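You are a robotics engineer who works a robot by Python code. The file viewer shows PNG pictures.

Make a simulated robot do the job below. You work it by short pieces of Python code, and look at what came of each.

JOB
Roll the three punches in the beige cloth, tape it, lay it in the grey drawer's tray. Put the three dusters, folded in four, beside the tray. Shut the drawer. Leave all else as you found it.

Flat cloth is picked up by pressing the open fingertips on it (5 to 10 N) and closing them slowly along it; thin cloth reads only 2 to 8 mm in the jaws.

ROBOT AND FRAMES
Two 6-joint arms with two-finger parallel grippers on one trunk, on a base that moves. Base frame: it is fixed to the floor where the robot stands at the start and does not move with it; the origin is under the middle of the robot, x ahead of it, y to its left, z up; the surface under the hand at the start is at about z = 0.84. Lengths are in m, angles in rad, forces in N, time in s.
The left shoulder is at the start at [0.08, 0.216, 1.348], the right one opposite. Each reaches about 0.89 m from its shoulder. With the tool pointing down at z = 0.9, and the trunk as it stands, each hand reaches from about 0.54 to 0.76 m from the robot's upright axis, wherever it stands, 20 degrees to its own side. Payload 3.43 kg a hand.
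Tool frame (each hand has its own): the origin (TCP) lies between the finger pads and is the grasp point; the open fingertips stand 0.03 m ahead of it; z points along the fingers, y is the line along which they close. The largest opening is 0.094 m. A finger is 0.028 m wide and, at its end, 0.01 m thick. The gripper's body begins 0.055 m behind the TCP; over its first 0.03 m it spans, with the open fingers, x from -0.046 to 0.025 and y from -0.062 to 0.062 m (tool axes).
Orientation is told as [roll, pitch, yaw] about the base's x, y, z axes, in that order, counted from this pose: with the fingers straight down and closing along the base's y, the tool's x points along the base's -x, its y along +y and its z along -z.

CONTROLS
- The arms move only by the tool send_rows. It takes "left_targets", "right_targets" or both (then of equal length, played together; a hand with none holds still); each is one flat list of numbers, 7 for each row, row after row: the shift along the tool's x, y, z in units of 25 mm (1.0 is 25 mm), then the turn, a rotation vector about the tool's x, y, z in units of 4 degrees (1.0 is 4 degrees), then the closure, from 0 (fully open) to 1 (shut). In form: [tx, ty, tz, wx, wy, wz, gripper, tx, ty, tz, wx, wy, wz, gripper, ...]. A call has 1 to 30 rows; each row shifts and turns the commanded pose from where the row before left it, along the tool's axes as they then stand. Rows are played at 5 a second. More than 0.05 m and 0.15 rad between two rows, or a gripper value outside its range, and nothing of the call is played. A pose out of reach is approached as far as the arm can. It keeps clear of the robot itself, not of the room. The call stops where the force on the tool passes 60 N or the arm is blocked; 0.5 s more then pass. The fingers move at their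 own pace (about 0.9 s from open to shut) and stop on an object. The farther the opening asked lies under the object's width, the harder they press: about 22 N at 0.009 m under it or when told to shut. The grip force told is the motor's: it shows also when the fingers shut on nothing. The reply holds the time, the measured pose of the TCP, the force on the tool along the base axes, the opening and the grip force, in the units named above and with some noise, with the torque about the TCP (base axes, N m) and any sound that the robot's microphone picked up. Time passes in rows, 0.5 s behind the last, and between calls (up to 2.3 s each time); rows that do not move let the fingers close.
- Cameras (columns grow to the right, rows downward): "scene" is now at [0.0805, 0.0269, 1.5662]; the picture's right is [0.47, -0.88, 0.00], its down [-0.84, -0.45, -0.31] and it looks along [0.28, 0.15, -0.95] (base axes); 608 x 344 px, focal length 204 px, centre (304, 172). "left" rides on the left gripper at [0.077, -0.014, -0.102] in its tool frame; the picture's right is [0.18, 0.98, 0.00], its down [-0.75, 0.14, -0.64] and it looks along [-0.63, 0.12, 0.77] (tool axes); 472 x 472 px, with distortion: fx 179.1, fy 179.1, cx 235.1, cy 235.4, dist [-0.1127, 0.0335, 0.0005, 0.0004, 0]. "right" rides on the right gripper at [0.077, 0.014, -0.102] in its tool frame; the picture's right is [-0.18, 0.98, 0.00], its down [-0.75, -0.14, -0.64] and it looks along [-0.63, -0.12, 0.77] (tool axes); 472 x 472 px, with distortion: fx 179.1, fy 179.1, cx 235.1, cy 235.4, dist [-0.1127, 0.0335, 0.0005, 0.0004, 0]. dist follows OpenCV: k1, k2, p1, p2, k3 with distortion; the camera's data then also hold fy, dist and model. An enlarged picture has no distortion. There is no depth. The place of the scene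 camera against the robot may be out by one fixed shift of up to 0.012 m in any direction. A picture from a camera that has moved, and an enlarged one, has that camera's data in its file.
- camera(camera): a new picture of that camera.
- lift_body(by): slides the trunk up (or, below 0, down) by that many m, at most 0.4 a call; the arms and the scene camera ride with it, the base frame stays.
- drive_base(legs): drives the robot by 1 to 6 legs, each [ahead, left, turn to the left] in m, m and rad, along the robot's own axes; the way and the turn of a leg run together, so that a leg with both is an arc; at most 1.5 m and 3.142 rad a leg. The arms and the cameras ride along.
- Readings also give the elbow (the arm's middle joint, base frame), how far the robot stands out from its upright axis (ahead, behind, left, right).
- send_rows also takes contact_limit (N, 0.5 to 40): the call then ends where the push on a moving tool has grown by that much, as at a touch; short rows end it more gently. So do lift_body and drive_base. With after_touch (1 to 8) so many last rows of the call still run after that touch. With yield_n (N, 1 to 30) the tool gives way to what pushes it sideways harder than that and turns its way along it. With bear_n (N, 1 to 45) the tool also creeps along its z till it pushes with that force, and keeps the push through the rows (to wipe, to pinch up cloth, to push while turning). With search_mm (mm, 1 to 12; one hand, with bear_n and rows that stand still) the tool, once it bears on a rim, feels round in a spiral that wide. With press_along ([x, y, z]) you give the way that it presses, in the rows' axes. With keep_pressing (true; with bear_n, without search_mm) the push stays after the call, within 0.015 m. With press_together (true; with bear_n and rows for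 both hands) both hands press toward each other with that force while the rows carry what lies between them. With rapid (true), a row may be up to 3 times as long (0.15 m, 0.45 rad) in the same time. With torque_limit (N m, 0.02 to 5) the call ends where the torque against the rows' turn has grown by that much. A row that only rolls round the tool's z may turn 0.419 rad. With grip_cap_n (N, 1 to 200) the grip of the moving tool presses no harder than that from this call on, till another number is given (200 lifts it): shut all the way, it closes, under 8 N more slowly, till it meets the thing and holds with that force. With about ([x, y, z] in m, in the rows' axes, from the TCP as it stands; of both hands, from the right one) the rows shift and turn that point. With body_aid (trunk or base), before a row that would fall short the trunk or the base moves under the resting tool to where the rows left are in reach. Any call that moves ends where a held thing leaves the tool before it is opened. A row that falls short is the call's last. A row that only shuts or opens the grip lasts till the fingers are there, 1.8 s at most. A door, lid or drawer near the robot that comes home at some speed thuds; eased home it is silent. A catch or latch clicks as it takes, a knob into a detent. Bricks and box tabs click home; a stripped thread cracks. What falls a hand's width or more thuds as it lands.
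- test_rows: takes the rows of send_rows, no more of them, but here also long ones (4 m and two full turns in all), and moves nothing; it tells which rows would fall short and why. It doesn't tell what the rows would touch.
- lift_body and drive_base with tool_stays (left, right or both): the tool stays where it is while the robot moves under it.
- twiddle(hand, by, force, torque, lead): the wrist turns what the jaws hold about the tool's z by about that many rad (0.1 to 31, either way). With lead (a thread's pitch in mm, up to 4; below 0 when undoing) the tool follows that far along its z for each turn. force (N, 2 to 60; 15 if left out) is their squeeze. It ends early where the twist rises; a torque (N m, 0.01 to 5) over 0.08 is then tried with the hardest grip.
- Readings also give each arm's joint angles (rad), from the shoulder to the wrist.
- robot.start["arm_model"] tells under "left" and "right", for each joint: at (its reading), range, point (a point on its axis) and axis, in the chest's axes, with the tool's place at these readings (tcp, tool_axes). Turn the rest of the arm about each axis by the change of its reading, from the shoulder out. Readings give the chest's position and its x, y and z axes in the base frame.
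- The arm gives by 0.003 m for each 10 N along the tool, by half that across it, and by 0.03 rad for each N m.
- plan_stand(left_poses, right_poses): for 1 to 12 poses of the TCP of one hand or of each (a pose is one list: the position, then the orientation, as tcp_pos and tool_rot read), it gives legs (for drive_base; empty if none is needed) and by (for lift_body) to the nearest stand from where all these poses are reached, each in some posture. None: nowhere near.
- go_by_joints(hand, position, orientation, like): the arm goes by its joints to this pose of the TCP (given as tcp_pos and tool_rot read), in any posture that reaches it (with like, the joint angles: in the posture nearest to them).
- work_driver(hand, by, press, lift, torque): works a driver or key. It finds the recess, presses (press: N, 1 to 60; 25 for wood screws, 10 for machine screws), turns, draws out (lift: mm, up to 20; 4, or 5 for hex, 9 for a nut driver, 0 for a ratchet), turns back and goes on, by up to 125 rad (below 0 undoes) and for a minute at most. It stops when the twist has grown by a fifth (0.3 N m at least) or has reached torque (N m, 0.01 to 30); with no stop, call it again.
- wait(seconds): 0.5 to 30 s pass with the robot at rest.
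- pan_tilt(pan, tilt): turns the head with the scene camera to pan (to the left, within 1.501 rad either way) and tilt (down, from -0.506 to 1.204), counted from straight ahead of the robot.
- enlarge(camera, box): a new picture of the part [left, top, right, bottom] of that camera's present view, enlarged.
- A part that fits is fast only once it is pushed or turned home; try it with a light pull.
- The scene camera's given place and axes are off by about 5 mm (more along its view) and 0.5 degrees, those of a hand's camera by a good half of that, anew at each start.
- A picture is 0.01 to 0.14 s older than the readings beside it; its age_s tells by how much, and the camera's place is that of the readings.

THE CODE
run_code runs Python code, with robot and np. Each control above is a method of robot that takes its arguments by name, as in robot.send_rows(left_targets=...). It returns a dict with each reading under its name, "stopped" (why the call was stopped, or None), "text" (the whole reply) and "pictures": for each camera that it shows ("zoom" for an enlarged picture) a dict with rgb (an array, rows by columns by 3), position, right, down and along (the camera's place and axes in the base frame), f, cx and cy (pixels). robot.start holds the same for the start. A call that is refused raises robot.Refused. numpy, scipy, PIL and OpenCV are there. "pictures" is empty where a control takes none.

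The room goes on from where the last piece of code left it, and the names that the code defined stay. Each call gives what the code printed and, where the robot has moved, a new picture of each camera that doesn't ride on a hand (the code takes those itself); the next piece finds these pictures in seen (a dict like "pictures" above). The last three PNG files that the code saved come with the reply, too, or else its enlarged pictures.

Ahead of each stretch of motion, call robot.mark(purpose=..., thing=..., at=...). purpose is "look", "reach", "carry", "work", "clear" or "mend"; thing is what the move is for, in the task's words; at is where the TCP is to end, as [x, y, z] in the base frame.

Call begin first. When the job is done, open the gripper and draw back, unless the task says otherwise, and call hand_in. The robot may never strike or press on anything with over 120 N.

Request:
begin()

```text
The code runs in /workdir/runs/start0.
t: 0.0
left_tcp_pos: [0.3068, 0.2411, 0.8564]
left_tool_rot: [-0.002, 0.0, 0.0]
left_force: [0.0, 0.0, 0.0]
left_moment: [0.0, 0.0, 0.0]
left_width: 0.094
left_gripper_force: 0.0
left_joint angles: [0.113, -0.335, 0.0, 2.238, 0.002, -1.902, -0.113]
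left_elbow: [-0.004, 0.206, 0.993]
right_tcp_pos: [0.4473, -0.1086, 0.8757]
right_tool_rot: [0.0, 0.0, 0.0]
right_force: [0.0, 0.0, 0.0]
right_moment: [0.0, 0.0, 0.0]
right_width: 0.094
right_gripper_force: 0.1
right_joint angles: [-0.283, 0.106, 0.0, 1.864, 0.0, -1.97, 0.283]
right_elbow: [0.153, -0.194, 0.991]
trunk travel left (down, up): [-0.679, 0.161]
robot x, y, heading: [-0.0006, 0.0016, 0.002]
stands out: [0.5, 0.33, 0.31, 0.31]
chest position: [0.0002, 0.0, 1.3474]
chest axes: [[1.0, 0.0, -0.0001], [0.0, 1.0, 0.0], [0.0001, 0.0, 1.0]]
head pan, tilt: [0.49, 1.25]
at 0 s; pictures: scene
```

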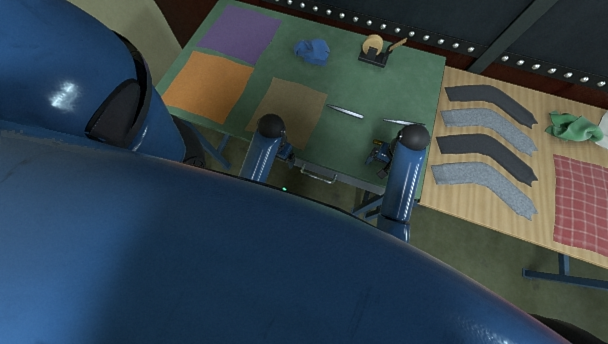

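```python
from PIL import Image
import json
print(robot.start.keys())
print(robot.start['arm_model'])
def save(p,name,scale=1):
    im=Image.fromarray(np.asarray(p['rgb']).astype(np.uint8))
    if scale!=1: im=im.resize((int(im.width*scale),int(im.height*scale)),Image.LANCZOS)
    im.save(name)
r=robot.enlarge(camera='scene',box=[150,0,460,220]); print(r['text']); z0=r['pictures']['zoom']; print({k:v for k,v in z0.items() if k!='rgb'}); save(z0,'a.png')
l=robot.camera(camera='left'); pl=l['pictures']['left']; save(pl,'b.png',2)
r=robot.camera(camera='right'); pr=r['pictures']['right']; save(pr,'c.png',2)
print({k:v for k,v in pr.items() if k!='rgb'})
print({k:v for k,v in robot.start['pictures']['scene'].items() if k!='rgb'})
```

```text
dict_keys(['stopped', 'text', 't', 'left_tcp_pos', 'left_tool_rot', 'left_force', 'left_moment', 'left_width', 'left_gripper_force', 'left_joint angles', 'left_elbow', 'right_tcp_pos', 'right_tool_rot', 'right_force', 'right_moment', 'right_width', 'right_gripper_force', 'right_joint angles', 'right_elbow', 'trunk travel left (down, up)', 'robot x, y, heading', 'stands out', 'chest position', 'chest axes', 'head pan, tilt', 'pictures', 'arm_model'])
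{'left': {'at': [0.11327, -0.3351, 0.0, 2.23751, 0.00192, -1.90223, -0.1131], 'range': [[-1.8675, 1.8675], [-1.15192, 2.16421], [0.0, 0.0], [0.03491, 2.56563], [-2.86234, 2.86234], [-2.00713, 2.00713], [-3.00197, 3.00197]], 'point': [[0.0798, 0.2156, 0.1021], [0.0798, 0.2156, 0.0002], [0.0443, 0.2116, -0.1025], [-0.0038, 0.2061, -0.3542], [0.1036, 0.2183, -0.3561], [0.3065, 0.2414, -0.2858], [0.3065, 0.2413, -0.3558]], 'axis': [[-0.0001, 0.0, 1.0], [0.113, -0.9936, 0.0], [0.0, 0.0, 0.0], [0.113, -0.9936, 0.0], [-0.9394, -0.1068, -0.3257], [0.1124, -0.9937, 0.0018], [-0.0006, 0.0017, 1.0]], 'slides': [False, False, False, False, False, False, False], 'tcp': [0.3066, 0.241, -0.4908], 'tool_axes': [[-1.0, 0.0005, -0.0006], [0.0005, 1.0, -0.0017], [0.0006, -0.0017, -1.0]]}, 'right': {'at': [-0.28362, 0.10716, 0.0, 1.86401, -0.00017, -1.97117, 0.28344], 'range': [[-1.8675, 1.8675], [-1.15192, 2.16421], [0.0, 0.0], [0.03491, 2.56563], [-2.86234, 2.86234], [-2.00713, 2.00713], [-3.00197, 3.00197]], 'point': [[0.0798, -0.2157, 0.1021], [0.0798, -0.2157, 0.0002], [0.091, -0.2124, -0.1079], [0.1524, -0.1945, -0.3562], [0.2561, -0.1643, -0.3506], [0.447, -0.1086, -0.2664], [0.447, -0.1087, -0.3364]], 'axis': [[0.0001, 0.0, -1.0], [0.2798, -0.9601, 0.0], [0.0, 0.0, 0.0], [0.2798, -0.9601, 0.0], [0.8841, 0.2577, 0.3899], [0.2797, -0.9601, 0.0002], [0.0002, -0.0002, -1.0]], 'slides': [False, False, False, False, False, False, False], 'tcp': [0.447, -0.1087, -0.4714], 'tool_axes': [[-1.0, -0.0001, -0.0002], [-0.0001, 1.0, -0.0002], [0.0002, -0.0002, -1.0]]}}
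1.56 times; it has an f, cx and cy of its own
{'position': array([0.0805, 0.0269, 1.5662]), 'right': array([ 0.4716, -0.8818,  0.    ]), 'down': array([-0.837 , -0.4476, -0.3148]), 'along': array([ 0.2776,  0.1485, -0.9492]), 'f': 319.6, 'cx': 302.4, 'cy': 268.9, 'age_s': 0.029}
{'position': array([ 0.3684, -0.095 ,  0.9758]), 'right': array([ 1.829e-01,  9.831e-01, -6.000e-04]), 'down': array([ 0.7537, -0.1398,  0.6422]), 'along': array([ 0.6312, -0.1179, -0.7665]), 'f': 179.1, 'cx': 235.1, 'cy': 235.4, 'fy': 179.1, 'dist': array([-0.1127,  0.0335,  0.0005,  0.0004,  0.    ]), 'model': 'radial', 'age_s': 0.022}
{'position': array([0.0805, 0.0269, 1.5662]), 'right': array([ 0.4716, -0.8818,  0.    ]), 'down': array([-0.837 , -0.4476, -0.3148]), 'along': array([ 0.2776,  0.1485, -0.9492]), 'f': 204.4, 'cx': 304.0, 'cy': 172.0, 'age_s': 0.029}
at 0 s; pictures: a.png, b.png, c.png
```

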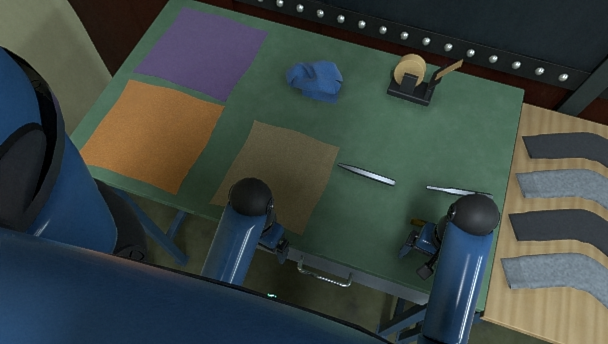

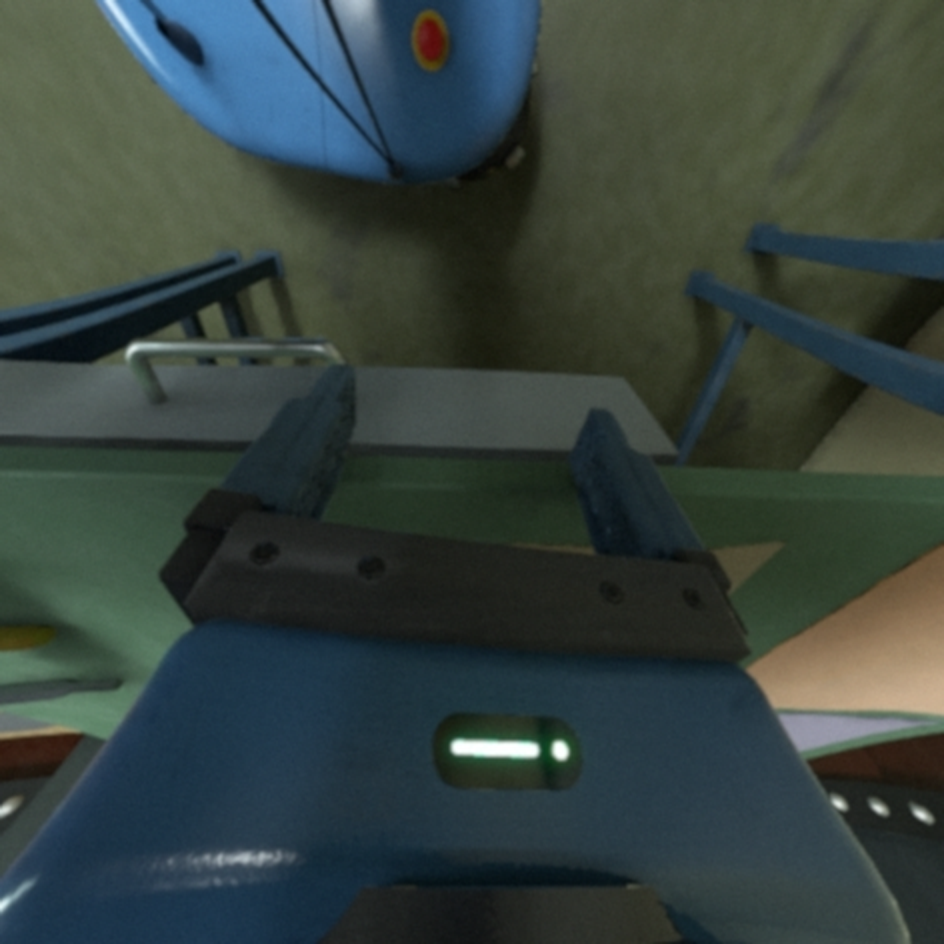

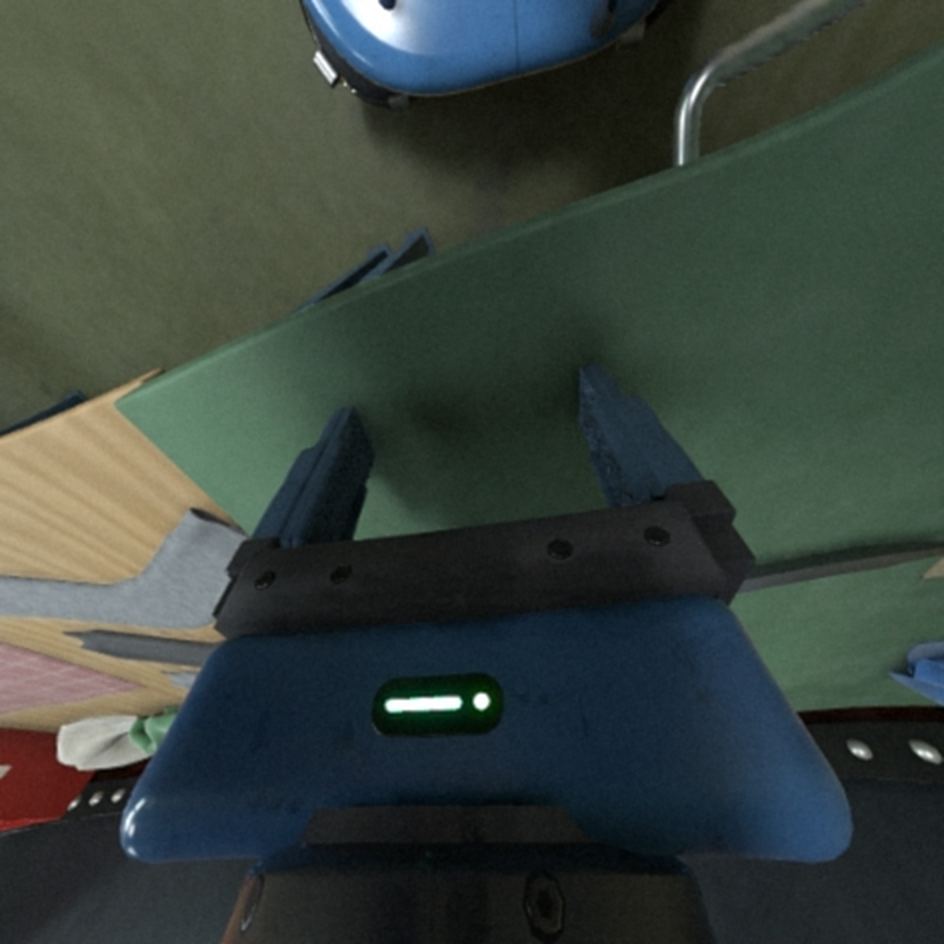

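```python
def zoom(box,name,cam='scene',scale=2):
    r=robot.enlarge(camera=cam,box=box); z=r['pictures']['zoom']; save(z,name,scale); return z
z1=zoom([320,90,440,190],'a.png')
z2=zoom([280,20,420,90],'b.png')
z3=zoom([155,0,335,160],'c.png')
print(z1['rgb'].shape,z1['f'])
```

```text
(344, 608, 3) 703.1
at 0 s; pictures: a.png, b.png, c.png
```

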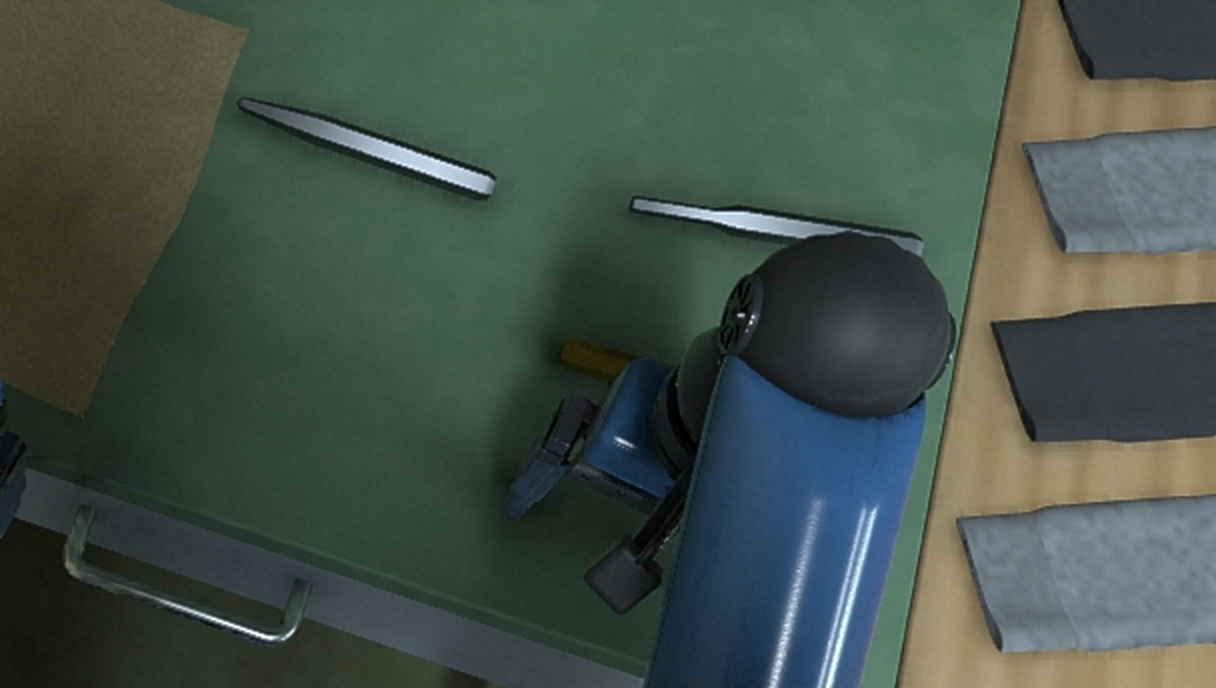

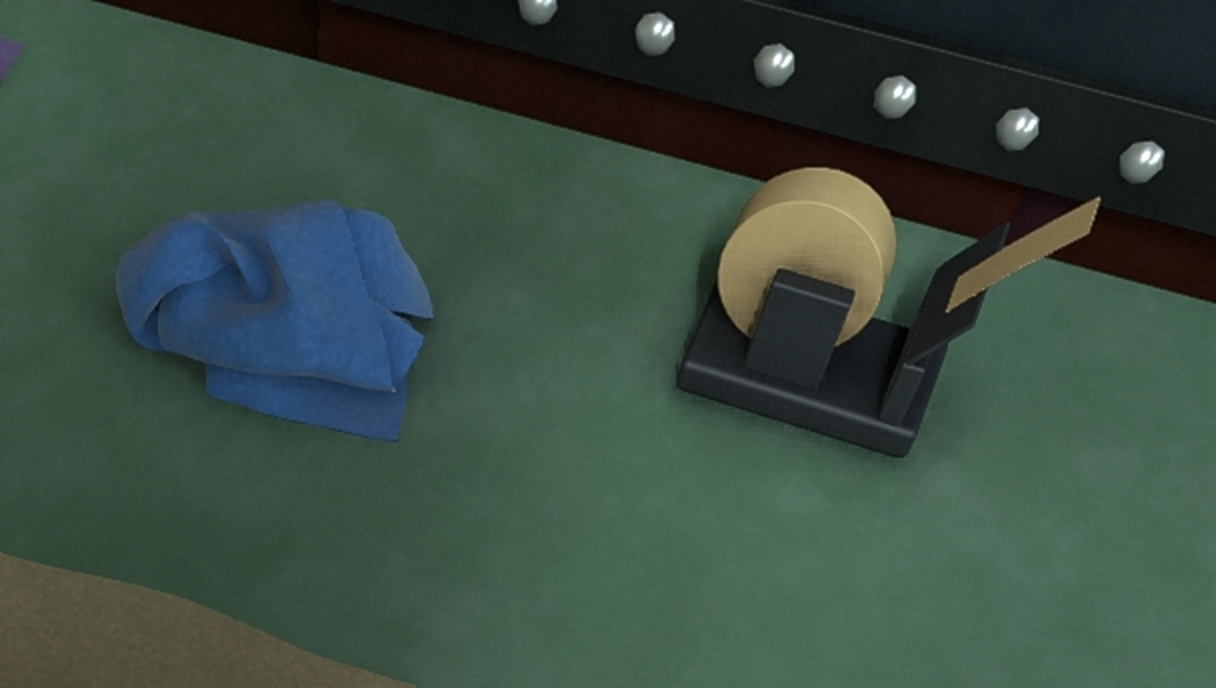

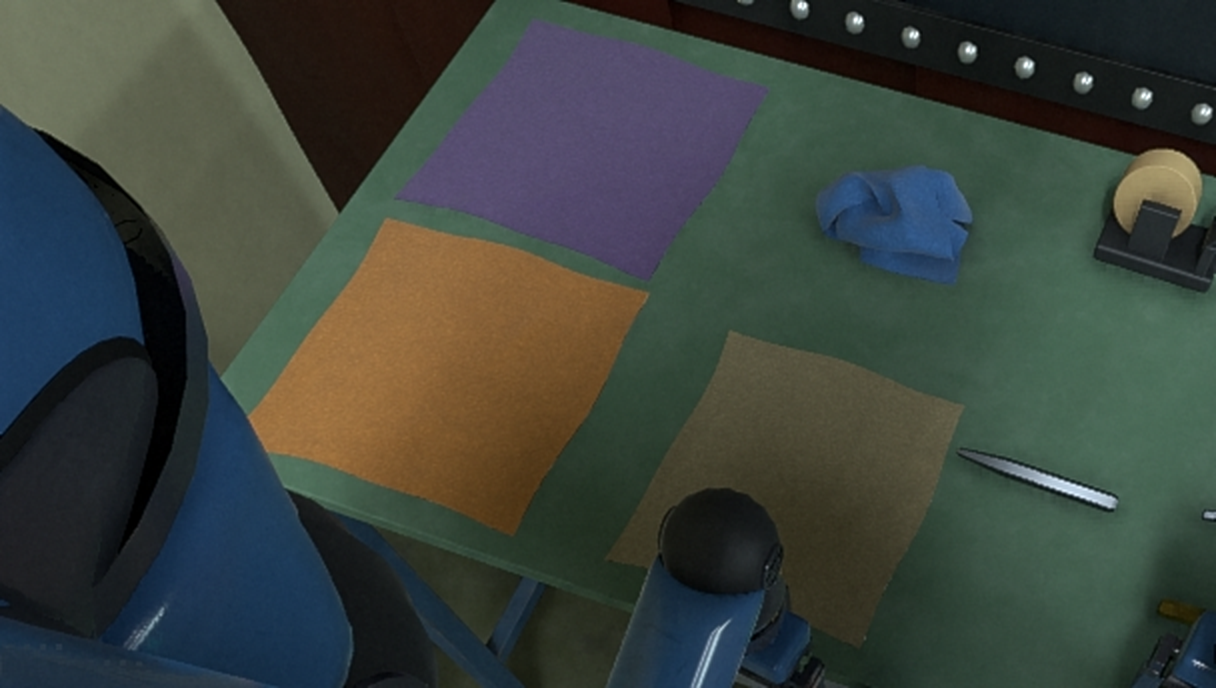

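```python
import cv2
from scipy.spatial.transform import Rotation as Rot
def ray(p,u,v):
    x=(u-p['cx'])/p['f']; y=(v-p['cy'])/p.get('fy',p['f'])
    if 'dist' in p and p['dist'] is not None:
        K=np.eye(3)
        q=cv2.undistortPointsIter(np.array([[[x,y]]],float),K,np.array(p['dist'],float),None,None,(cv2.TERM_CRITERIA_COUNT|cv2.TERM_CRITERIA_EPS,100,1e-9))[0,0]
        x,y=q
    d=np.array(p['along'])+x*np.array(p['right'])+y*np.array(p['down'])
    return np.array(p['position'],float),d/np.linalg.norm(d)
def onz(p,u,v,z):
    o,d=ray(p,u,v); return o+d*(z-o[2])/d[2]
def proj(p,P):
    P=np.atleast_2d(np.array(P,float))-np.array(p['position'])
    zz=P@np.array(p['along']); x=P@np.array(p['right'])/zz; y=P@np.array(p['down'])/zz
    if 'dist' in p and p['dist'] is not None:
        k1,k2,p1,p2,k3=p['dist']; r2=x*x+y*y; s=1+k1*r2+k2*r2*r2+k3*r2**3
        x,y=x*s+2*p1*x*y+p2*(r2+2*x*x), y*s+p1*(r2+2*y*y)+2*p2*x*y
    u=p['cx']+p['f']*x; v=p['cy']+p.get('fy',p['f'])*y
    u=np.where(zz>0,u,-1e4); v=np.where(zz>0,v,-1e4)
    return np.stack([u,v],-1)
def tri(obs):
    A=np.zeros((3,3)); b=np.zeros(3); R=[]
    for p,u,v in obs:
        o,d=ray(p,u,v); M=np.eye(3)-np.outer(d,d); A+=M; b+=M@o; R.append((o,M))
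    X=np.linalg.solve(A,b); return X,[float(np.linalg.norm(M@(X-o))) for o,M in R]
S0=robot.start['pictures']['scene']
z4=zoom([400,170,460,230],'a.png')
print(tri([(pr,116/2,404/2),(S0,419,204)]))
# handle foot
print(tri([(pl,157/2,398/2),(z1,300/2,586/2)]))
print(tri([(pl,133/2,350/2),(z1,283/2,637/2)]))
# beige corner
print(tri([(pl,782/2,542/2),(z3,607/2,558/2)]))
print(tri([(pl,120/2,685/2),(z1,632/2,204/2)]))
print(tri([(pl,55/2,636/2),(z1,563/2,352/2)]))
```

```text
(array([ 0.40354193, -0.28991101,  0.81783994]), [0.013332733731553888, 0.013332733731553923])
(array([0.37190496, 0.03406629, 0.75138406]), [0.0038853730964883183, 0.0038853730964883196])
(array([0.33920364, 0.02892728, 0.74884597]), [0.0041387023516410255, 0.004138702351641024])
(array([0.34420796, 0.43411906, 0.83674204]), [0.005394965579031459, 0.005394965579031408])
(array([ 0.63821721, -0.03701587,  0.8516035 ]), [0.0024039932317962416, 0.0024039932317960243])
(array([ 0.5331546 , -0.03695537,  0.84893469]), [0.00431704020459624, 0.0043170402045961224])
at 0 s; pictures: a.png
```

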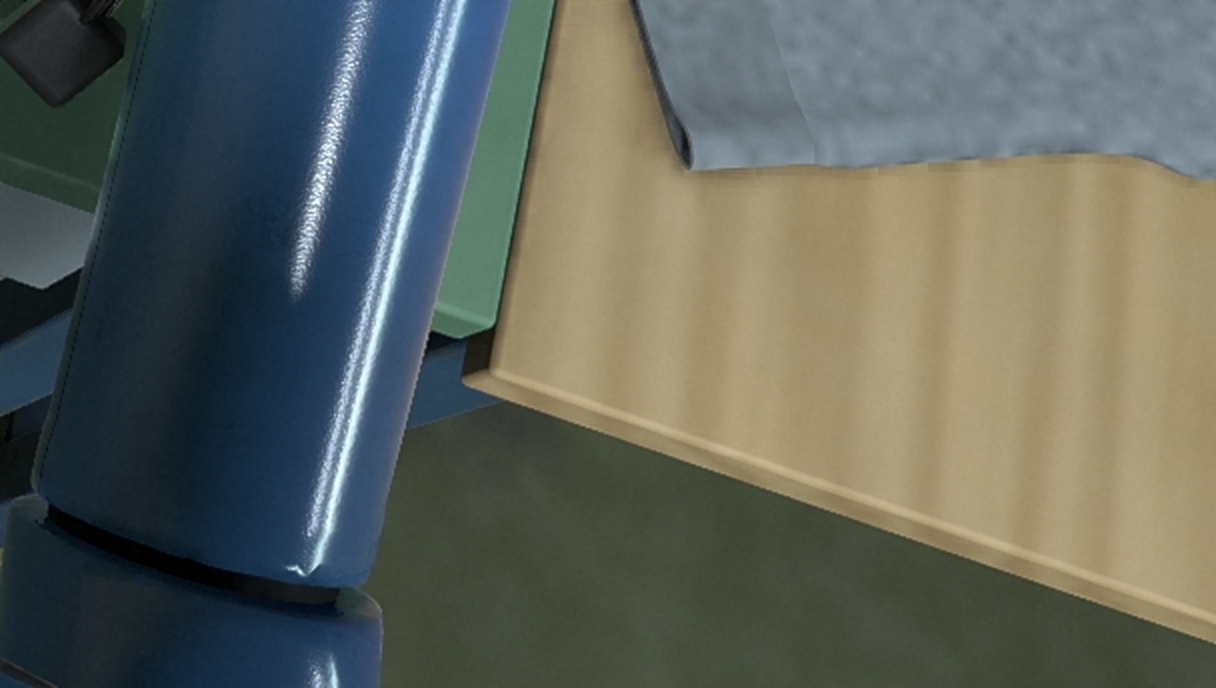

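```python
print(tri([(pr,116/2,404/2),(z4,494/2,322/2)]))
from PIL import ImageDraw
def ortho(ps,xr,yr,z,res=0.001,name=None,grid=0.05):
    if isinstance(ps,dict): ps=[ps]
    H=int(round((xr[1]-xr[0])/res)); W=int(round((yr[1]-yr[0])/res))
    X=xr[1]-(np.arange(H)+.5)*res; Y=yr[1]-(np.arange(W)+.5)*res
    XX,YY=np.meshgrid(X,Y,indexing='ij'); P=np.stack([XX.ravel(),YY.ravel(),np.full(XX.size,z)],-1)
    out=np.zeros((H,W,3),np.uint8)
    for p in ps:
        uv=proj(p,P).reshape(H,W,2).astype(np.float32)
        im=np.asarray(p['rgb']).astype(np.uint8)
        m=(uv[...,0]>=0)&(uv[...,0]<=im.shape[1]-1)&(uv[...,1]>=0)&(uv[...,1]<=im.shape[0]-1)
        w=cv2.remap(im,uv[...,0],uv[...,1],cv2.INTER_CUBIC)
        out[m]=w[m]
    if name:
        I=Image.fromarray(out); d=ImageDraw.Draw(I,'RGBA')
        if grid:
            for x in np.arange(np.ceil(xr[0]/grid)*grid,xr[1],grid):
                r=(xr[1]-x)/res; d.line([(0,r),(W,r)],fill=(255,255,255,60)); d.text((2,r-11),f'{x:.2f}',fill=(255,255,0,255))
            for y in np.arange(np.ceil(yr[0]/grid)*grid,yr[1],grid):
                c=(yr[1]-y)/res; d.line([(c,0),(c,H)],fill=(255,255,255,60)); d.text((c+2,2),f'{y:.2f}',fill=(255,255,0,255))
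        I.save(name)
    return out
_=ortho([S0,z0,z3,z1,z2],(0.15,1.05),(-0.45,0.95),0.84,name='a.png')
```

```text
(array([ 0.4095347 , -0.27787123,  0.83202966]), [0.0032958483675189112, 0.0032958483675188514])
at 0 s; pictures: a.png
```

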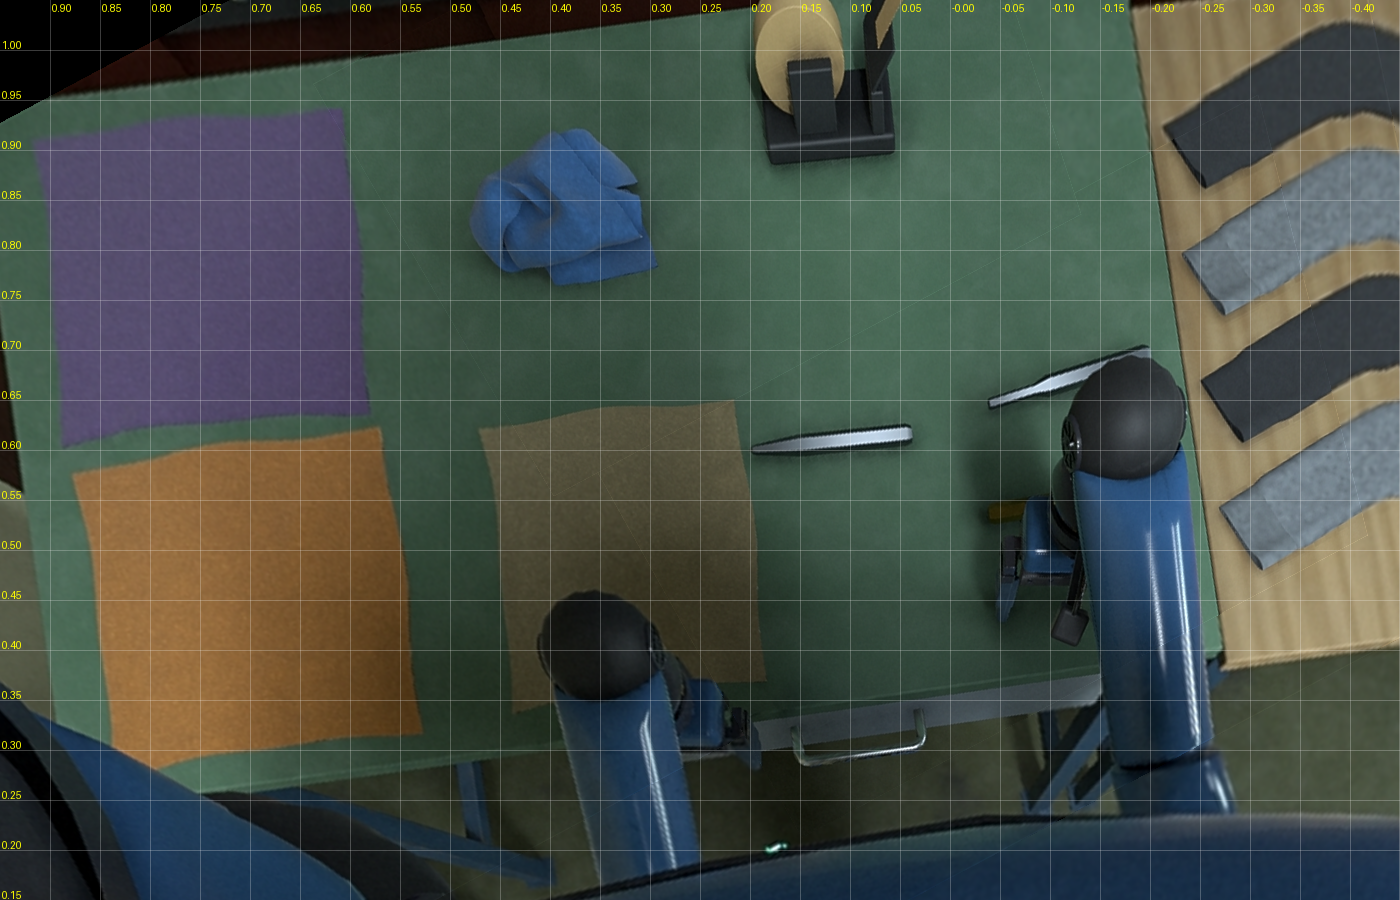

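```python
R0=np.diag([-1.,1,-1])
def Rm(rpy): return Rot.from_euler('xyz',rpy).as_matrix()@R0
def rpy_of(R): return Rot.from_matrix(R@R0.T).as_euler('xyz')
ST={k:v for k,v in robot.start.items()}
GR={'left':0.0,'right':0.0}
def upd(r):
    for k,v in r.items():
        if k not in('pictures',): ST[k]=v
    return r
def pose(h): return np.array(ST[h+'_tcp_pos'],float),Rm(ST[h+'_tool_rot'])
def brief(r=None):
    s=f"t={ST['t']} stop={ST.get('stopped')} base={ST['robot x, y, heading']} chestz={ST['chest position'][2]}"
    for h in('left','right'):
        s+=f"\n {h}: p={np.round(ST[h+'_tcp_pos'],4).tolist()} rot={np.round(ST[h+'_tool_rot'],3).tolist()} F={ST[h+'_force']} w={ST[h+'_width']} g={ST[h+'_gripper_force']} q={ST[h+'_joint angles']}"
    print(s)
    if r is not None:
        for ln in r['text'].split('\n'):
            if not any(ln.startswith(k) for k in('t:','left_','right_','trunk travel','robot x','stands out','chest ','head pan')): print('  |',ln)
AM=robot.start['arm_model']
def fk(h,q,full=False):
    m=AM[h]; T=np.eye(4); pts=[]
    for i in range(7):
        a=np.array(m['axis'][i]); p=np.array(m['point'][i])
        pts.append(T[:3,:3]@p+T[:3,3])
        if np.linalg.norm(a)<.5: continue
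        Ri=Rot.from_rotvec(a/np.linalg.norm(a)*(q[i]-m['at'][i])).as_matrix()
        Ti=np.eye(4); Ti[:3,:3]=Ri; Ti[:3,3]=p-Ri@p; T=T@Ti
    P=T[:3,:3]@np.array(m['tcp'])+T[:3,3]; R=T[:3,:3]@np.array(m['tool_axes']).T
    return (P,R,pts) if full else (P,R)
from scipy.optimize import least_squares
def chest(base=None,cz=None):
    if base is None: base=ST['robot x, y, heading']
    if cz is None: cz=ST['chest position'][2]
    return np.array([base[0],base[1],cz]),Rot.from_euler('z',base[2]).as_matrix()
IDX=[0,1,3,4,5,6]
def ik(h,P,R,base=None,cz=None,q0=None):
    c,Rc=chest(base,cz); Pl=Rc.T@(np.array(P)-c); Rl=Rc.T@R
    if q0 is None: q0=ST[h+'_joint angles']
    rg=np.array(AM[h]['range'])[IDX]
    def f(x):
        q=np.zeros(7); q[IDX]=x; p,r=fk(h,q)
        return np.r_[p-Pl,0.2*Rot.from_matrix(r@Rl.T).as_rotvec()]
    s=least_squares(f,np.clip(np.array(q0)[IDX],rg[:,0]+1e-3,rg[:,1]-1e-3),bounds=(rg[:,0],rg[:,1]))
    q=np.zeros(7); q[IDX]=s.x
    el=Rc@fk(h,q,True)[2][3]+c
    return q,float(np.linalg.norm(s.fun)),el
print(ik('right',*pose('right')))
print(onz(pl,400/2,182/2,0.15),onz(pr,430/2,97/2,0.15),onz(pl,400/2,182/2,0.3))
print(onz(pl,692/2,280/2,0.0),onz(pl,755/2,240/2,0.0),onz(pl,272/2,260/2,0.0),onz(pl,235/2,260/2,0.0))
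z5=zoom([350,28,420,72],'a.png')
```

```text
(array([-2.76976732e-01,  1.06974624e-01,  0.00000000e+00,  1.86326332e+00,
        9.85561320e-05, -1.97037419e+00,  2.79001385e-01]), 5.158349566020553e-10, array([ 0.15226538, -0.19309518,  0.991186  ]))
[0.24115911 0.09594241 0.15      ] [ 0.22664083 -0.13846389  0.15      ] [0.23921624 0.12023175 0.3       ]
[0.29686189 0.80654732 0.        ] [0.18121297 0.91020685 0.        ] [ 0.44784816 -0.22822005  0.        ] [ 0.46091288 -0.3218937   0.        ]
at 0 s; pictures: a.png
```

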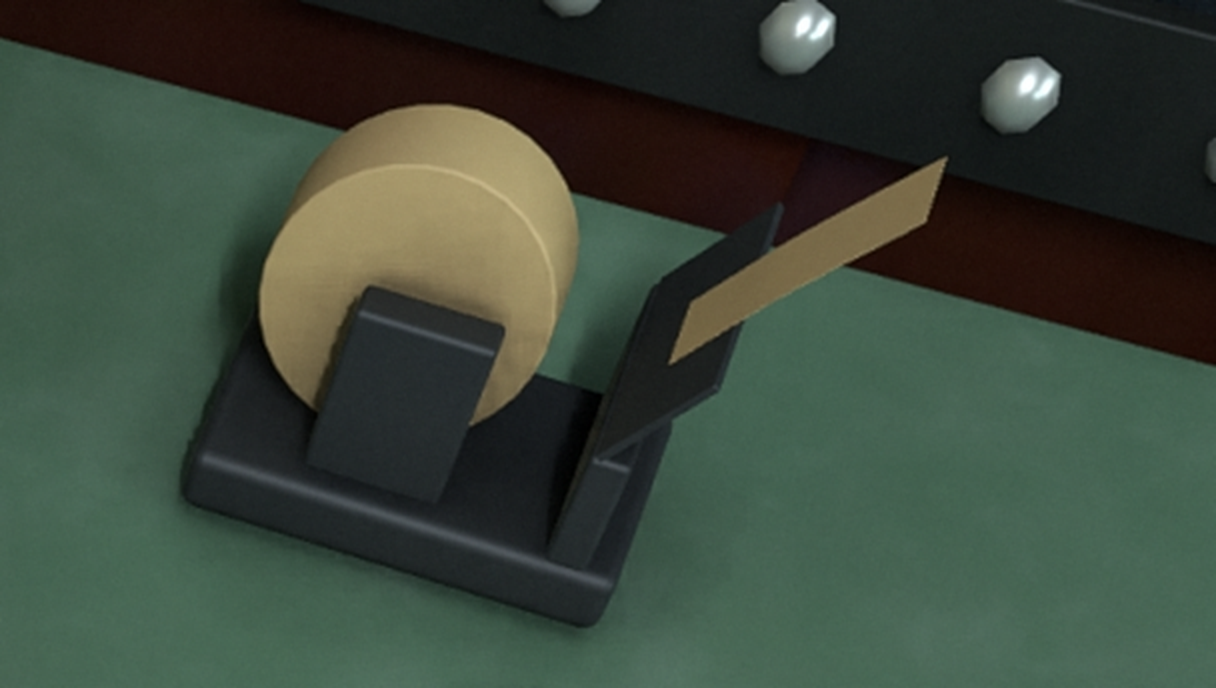

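```python
from scipy.interpolate import PchipInterpolator
from scipy.spatial.transform import Slerp
TH=0.135
def U(u,v,z=0.0): return np.array([u*np.cos(TH)-v*np.sin(TH),u*np.sin(TH)+v*np.cos(TH),z])
def toU(P):
    P=np.array(P,float); o=P.copy(); o[...,0]=P[...,0]*np.cos(TH)+P[...,1]*np.sin(TH); o[...,1]=-P[...,0]*np.sin(TH)+P[...,1]*np.cos(TH); return o
def Rz(a): return Rot.from_euler('z',a).as_matrix()
def Ry(a): return Rot.from_euler('y',a).as_matrix()
def Rx(a): return Rot.from_euler('x',a).as_matrix()
D=np.pi/180
def ori(yaw=0,out=0,side=0,th=None):
    # yaw about own axis (deg), then lean: out>0 fingers point away from robot, side>0 fingers point to the left
    return Rz(TH if th is None else th)@Rx(side*D)@Ry(-out*D)@Rz(yaw*D)@R0
def gw(w): return float(np.clip(1-w/0.094,0,1))
def ang(A,B): return np.linalg.norm(Rot.from_matrix(A.T@B).as_rotvec())
def plan(W,step=0.04,rstep=0.13,gstep=1.0,ease=True,lin=False,n=None,start=None):
    # W: {hand:[(P,R,g),...]} equal length lists -> {hand:[(P,R,g)] per row}
    K={}
    for h,w in W.items():
        P,R=pose(h) if not start or h not in start else start[h][:2]
        g=GR[h] if not start or h not in start else start[h][2]
        k=[(P,R,g)]
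        for a in w:
            k.append((k[-1][0] if a[0] is None else np.array(a[0],float),k[-1][1] if a[1] is None else a[1],k[-1][2] if a[2] is None else a[2]))
        K[h]=k
    m=len(next(iter(K.values())))
    c=[max(1e-3,max(max(np.linalg.norm(k[i+1][0]-k[i][0])/step,ang(k[i][1],k[i+1][1])/rstep,abs(k[i+1][2]-k[i][2])/gstep) for k in K.values())) for i in range(m-1)]
    s=np.r_[0,np.cumsum(c)]
    N=n or int(np.ceil(s[-1]+(1.0 if ease else 0)-1e-6))
    N=max(N,1)
    while True:
        w=np.ones(N)
        if ease and N>=3: w[0]=.55; w[-1]=.45
        t=np.clip(np.cumsum(w)/w.sum()*s[-1],0,s[-1]); out={}; ok=True
        for h,k in K.items():
            Ps=np.array([a[0] for a in k])
            PP=np.stack([np.interp(t,s,Ps[:,j]) for j in range(3)],-1) if (lin or m==2) else PchipInterpolator(s,Ps)(t)
            RR=Slerp(s,Rot.from_matrix([a[1] for a in k]))(t).as_matrix(); gg=np.interp(t,s,[a[2] for a in k])
            out[h]=list(zip(PP,RR,gg)); prev=k[0]
            for a in out[h]:
                if np.linalg.norm(a[0]-prev[0])>0.0495 or ang(a[1],prev[1])>0.148: ok=False
                prev=a
        if ok: return out
        N+=1
def rows(h,seq,st=None):
    P,R=pose(h) if st is None else st[:2]; o=[]
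    for p,r,g in seq:
        o+=list(R.T@(p-P)/0.025)+list(Rot.from_matrix(R.T@r).as_rotvec()/(4*D))+[float(np.clip(g,0,1))]; P,R=p,r
    return [float(x) for x in o]
def check(pl_,base=None,cz=None,verbose=True):
    res={}
    for h,seq in pl_.items():
        q=ST[h+'_joint angles']; worst=0; qs=[]; els=[]
        for i,(p,r,g) in enumerate(seq):
            q,e,el=ik(h,p,r,base,cz,q); qs.append(q); els.append(el); worst=max(worst,e)
            if e>0.002 and verbose: print('  short',h,i,round(e,4),np.round(q,2))
        qs=np.array(qs); res[h]=worst
        if verbose: print(h,len(seq),'rows; worst',round(worst,4),'qmin',qs.min(0).round(2),'qmax',qs.max(0).round(2),'elbow zmin',np.min(np.array(els)[:,2]).round(3))
    return res
def test(pl_):
    r=robot.test_rows(**{h+'_targets':rows(h,s[:30]) for h,s in pl_.items()}); print(r['text']); return r
def play(pl_,quiet=False,**kw):
    n=len(next(iter(pl_.values()))); r=None
    for i in range(0,n,30):
        r=upd(robot.send_rows(**{h+'_targets':rows(h,s[i:i+30]) for h,s in pl_.items()},**kw))
        for h,s in pl_.items(): GR[h]=float(s[min(i+30,n)-1][2])
        if r['stopped']: break
    if not quiet: brief(r)
    return r
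def hold(pl_,n,g=None):
    return {h:s+[(s[-1][0],s[-1][1],s[-1][2] if g is None or h not in g else g[h])]*n for h,s in pl_.items()}
def cat(*ps): return {h:sum([p[h] for p in ps],[]) for h in ps[0]}
def last(p): return {h:s[-1] for h,s in p.items()}
W={'left':[([0.303,0.241,0.895],ori(0,2,th=0),None),([0.36,0.27,0.96],ori(-30,22,th=0),None),([0.50,0.33,1.0],ori(-90,25,th=0),None)],
   'right':[([0.46,-0.115,0.91],ori(4,2,th=0),None),([0.51,-0.16,0.96],ori(35,8,th=0),0.2),([0.56,-0.228,0.98],ori(90,8,th=0),gw(0.05))]}
p=plan(W); check(p); test(p)
```

```text
left 15 rows; worst 0.0 qmin [ 0.1  -0.34  0.    2.16 -0.   -1.99 -1.82] qmax [ 0.32  0.16  0.    2.5   0.14 -1.86 -0.11] elbow zmin 0.983
  short right 1 0.0088 [-0.24  0.14  0.    1.94 -0.02 -2.01  0.11]
  short right 2 0.0119 [-0.22  0.16  0.    1.96 -0.02 -2.01 -0.03]
  short right 3 0.013 [-0.19  0.19  0.    1.96 -0.03 -2.01 -0.17]
  short right 4 0.0125 [-0.17  0.21  0.    1.96 -0.03 -2.01 -0.31]
  short right 5 0.0107 [-0.14  0.22  0.    1.96 -0.02 -2.01 -0.45]
  short right 6 0.0106 [-0.11  0.24  0.    1.95 -0.02 -2.01 -0.59]
  short right 7 0.0113 [-0.09  0.26  0.    1.93 -0.01 -2.01 -0.72]
  short right 8 0.0117 [-0.07  0.28  0.    1.91 -0.01 -2.01 -0.86]
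  short right 9 0.012 [-0.05  0.3   0.    1.89 -0.01 -2.01 -1.  ]
  short right 10 0.0119 [-0.03  0.32  0.    1.87 -0.   -2.01 -1.14]
  short right 11 0.0116 [-0.01  0.34  0.    1.86 -0.   -2.01 -1.27]
  short right 12 0.0111 [ 0.01  0.35  0.    1.84  0.   -2.01 -1.41]
  short right 13 0.0103 [ 0.03  0.37  0.    1.82  0.   -2.01 -1.54]
  short right 14 0.0098 [ 0.03  0.37  0.    1.81  0.   -2.01 -1.6 ]
right 15 rows; worst 0.013 qmin [-0.27  0.13  0.    1.81 -0.03 -2.01 -1.6 ] qmax [ 0.03  0.37  0.    1.96  0.   -2.01  0.23] elbow zmin 0.993
right hand would fall short: row 2, 3, 10 (row 2: joint 5 at its end (1 is at the shoulder); short by 0.027 m and 0.105 rad; the last pose is in reach with the trunk moved by 0.05 m; with body_aid the robot looks for a place from which the rows are in reach)
at 0 s; pictures: scene
```

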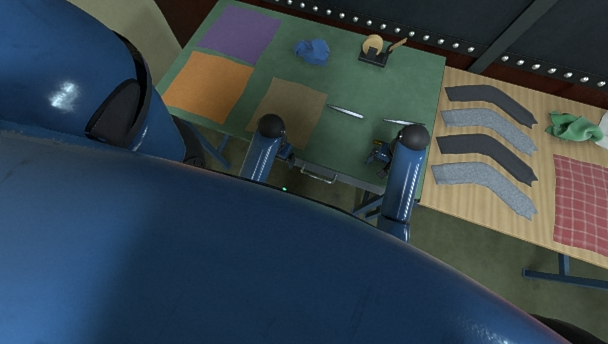

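```python
L1=np.hypot(np.hypot(0.0798+0.0038,0.2156-0.2061),0.3544); L2=np.hypot(np.hypot(0.3103,0.0353),0.0684); print(L1,L2)
def feas(r,z,cz,tilt):
    P=np.array([0.08+r,-0.2157,z]); q,e,el=ik('right',P,ori(0,tilt,th=0),[0,0,0],cz,[0,0.2,0,1.5,0,-1.7,0]); return e<0.0005
for cz in(1.25,1.348,1.40,1.45,1.50):
    for z in(0.87,0.97):
        o=[]
        for r in(0.25,0.3,0.35,0.4,0.45,0.5,0.55,0.6,0.65,0.7):
            t=next((t for t in range(-45,75,5) if feas(r,z,cz,t)),None); o.append(f'{r}:{t}')
        print(cz,z,' '.join(o))
```

```text
0.36425069663625903 0.3197041444836147
1.25 0.87 0.25:15 0.3:20 0.35:20 0.4:15 0.45:15 0.5:10 0.55:-30 0.6:-15 0.65:0 0.7:15
1.25 0.97 0.25:None 0.3:None 0.35:None 0.4:35 0.45:30 0.5:30 0.55:20 0.6:10 0.65:-5 0.7:10
1.348 0.87 0.25:0 0.3:0 0.35:0 0.4:-5 0.45:-10 0.5:-30 0.55:-20 0.6:-5 0.65:10 0.7:25
1.348 0.97 0.25:55 0.3:20 0.35:20 0.4:15 0.45:15 0.5:10 0.55:-30 0.6:-15 0.65:0 0.7:15
1.4 0.87 0.25:-10 0.3:-10 0.35:-10 0.4:-15 0.45:-35 0.5:-25 0.55:-10 0.6:0 0.65:15 0.7:40
1.4 0.97 0.25:10 0.3:10 0.35:10 0.4:5 0.45:5 0.5:-5 0.55:-25 0.6:-10 0.65:5 0.7:20
1.45 0.87 0.25:-20 0.3:-25 0.35:-30 0.4:-40 0.45:-30 0.5:-15 0.55:-5 0.6:10 0.65:30 0.7:None
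1.45 0.97 0.25:0 0.3:0 0.35:0 0.4:-5 0.45:-45 0.5:-30 0.55:-20 0.6:-5 0.65:10 0.7:25
1.5 0.87 0.25:-40 0.3:-45 0.35:-40 0.4:-30 0.45:-20 0.5:-5 0.55:5 0.6:25 0.65:None 0.7:None
1.5 0.97 0.25:-10 0.3:-10 0.35:-10 0.4:-15 0.45:-35 0.5:-25 0.55:-10 0.6:0 0.65:15 0.7:40
at 0 s; pictures: none, as the robot has not moved
```

```python
def drive_to(u,v,th=None,**kw):
    b=ST['robot x, y, heading']; T=U(u,v); th=TH if th is None else th
    d=Rz(b[2]).T@(T-np.array([b[0],b[1],0])); dth=th-b[2]
    # a leg is an arc: pre-rotate the chord by half the turn
    k=1 if abs(dth)<1e-6 else (dth/2)/np.sin(dth/2)
    d=Rz(-dth/2)@d*k
    return upd(robot.drive_base(legs=[[float(d[0]),float(d[1]),float(dth)]],**kw))
robot.mark(purpose='reach',thing='punches',at=[0.50,0.19,0.95])
r=upd(robot.lift_body(by=0.075)); brief(r)
r=drive_to(0.05,0.25); brief(r); print(U(0.05,0.25))
r=upd(robot.pan_tilt(pan=0.0,tilt=1.05)); brief(r)
```

```text
t=1.5 stop=None base=[-0.0006, 0.0016, 0.002] chestz=1.4225
 left: p=[0.3067, 0.2409, 0.9307] rot=[-0.002, 0.0, 0.0] F=[0.7, 0.5, 0.1] w=0.094 g=0.1 q=[0.113, -0.335, 0.0, 2.236, 0.002, -1.901, -0.112]
 right: p=[0.4473, -0.109, 0.9497] rot=[0.0, 0.0, 0.0] F=[-1.7, 0.3, -1.1] w=0.094 g=0.1 q=[-0.283, 0.106, 0.0, 1.861, 0.0, -1.969, 0.283]
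t=4.0 stop=None base=[0.0203, 0.2531, 0.128] chestz=1.4225
 left: p=[0.2909, 0.5346, 0.9308] rot=[-0.004, 0.0, 0.129] F=[0.8, 1.5, 0.3] w=0.094 g=0.1 q=[0.113, -0.335, 0.0, 2.238, 0.002, -1.902, -0.113]
 right: p=[0.4753, 0.2062, 0.9505] rot=[-0.002, 0.0, 0.131] F=[-1.0, -2.3, -0.8] w=0.094 g=0.0 q=[-0.284, 0.106, 0.0, 1.864, 0.0, -1.97, 0.284]
[0.01589749 0.25445485 0.        ]
t=5.3 stop=None base=[0.0203, 0.2529, 0.126] chestz=1.4225
 left: p=[0.2909, 0.5332, 0.9312] rot=[-0.002, 0.0, 0.129] F=[0.5, 1.8, 0.4] w=0.094 g=0.0 q=[0.113, -0.335, 0.0, 2.238, 0.002, -1.902, -0.113]
 right: p=[0.4753, 0.2047, 0.9504] rot=[0.0, 0.0, 0.129] F=[-1.6, -2.4, -1.9] w=0.094 g=0.1 q=[-0.284, 0.106, 0.0, 1.864, 0.0, -1.97, 0.284]
at 5 s; pictures: scene
```

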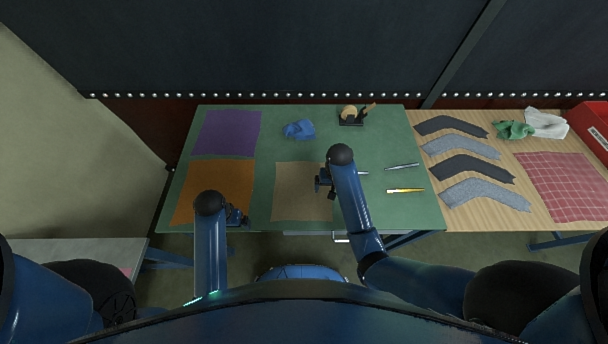

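```python
S1=seen['scene']; print({k:v for k,v in S1.items() if k!='rgb'})
def orthoU(ps,ur,vr,z,res=0.001,name=None,grid=0.05,marks=None):
    if isinstance(ps,dict): ps=[ps]
    Q=Rz(TH).T; qs=[]
    for p in ps:
        q=dict(p)
        for k in('position','right','down','along'): q[k]=Q@np.array(p[k])
        qs.append(q)
    o=ortho(qs,ur,vr,z,res,name,grid)
    if marks is not None and name:
        I=Image.open(name); d=ImageDraw.Draw(I)
        for m in marks:
            c=(vr[1]-m[1])/res; r=(ur[1]-m[0])/res; d.ellipse([c-3,r-3,c+3,r+3],outline=(255,0,0))
        I.save(name)
    return o
def zoomat(P,half,cam='scene',ref=None):
    ref=ref or robot.camera(camera=cam)['pictures'][cam]
    u,v=proj(ref,P)[0]; H,W=ref['rgb'].shape[:2]; hh=half*H/W
    box=[int(max(0,u-half)),int(max(0,v-hh)),int(min(W,u+half)),int(min(H,v+hh))]
    return robot.enlarge(camera=cam,box=box)['pictures']['zoom']
za=zoomat(U(0.6,-0.15,0.84),51); zb=zoomat(U(0.53,0.26,0.84),60); zc=zoomat(U(0.98,0.0,0.93),40); zd=zoomat(U(0.65,0.25,0.84),160)
save(za,'a.png',2); save(zc,'b.png',2)
_=orthoU([S1,zd,za,zb],(0.3,1.1),(-0.4,0.95),0.84,name='c.png')
```

```text
{'position': array([0.1214, 0.2681, 1.6544]), 'right': array([ 1.300e-01, -9.915e-01,  1.000e-04]), 'down': array([-0.8604, -0.1129, -0.497 ]), 'along': array([ 0.4928,  0.0645, -0.8677]), 'f': 204.4, 'cx': 304.0, 'cy': 172.0, 'age_s': 0.017}
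at 5 s; pictures: a.png, b.png, c.png
```

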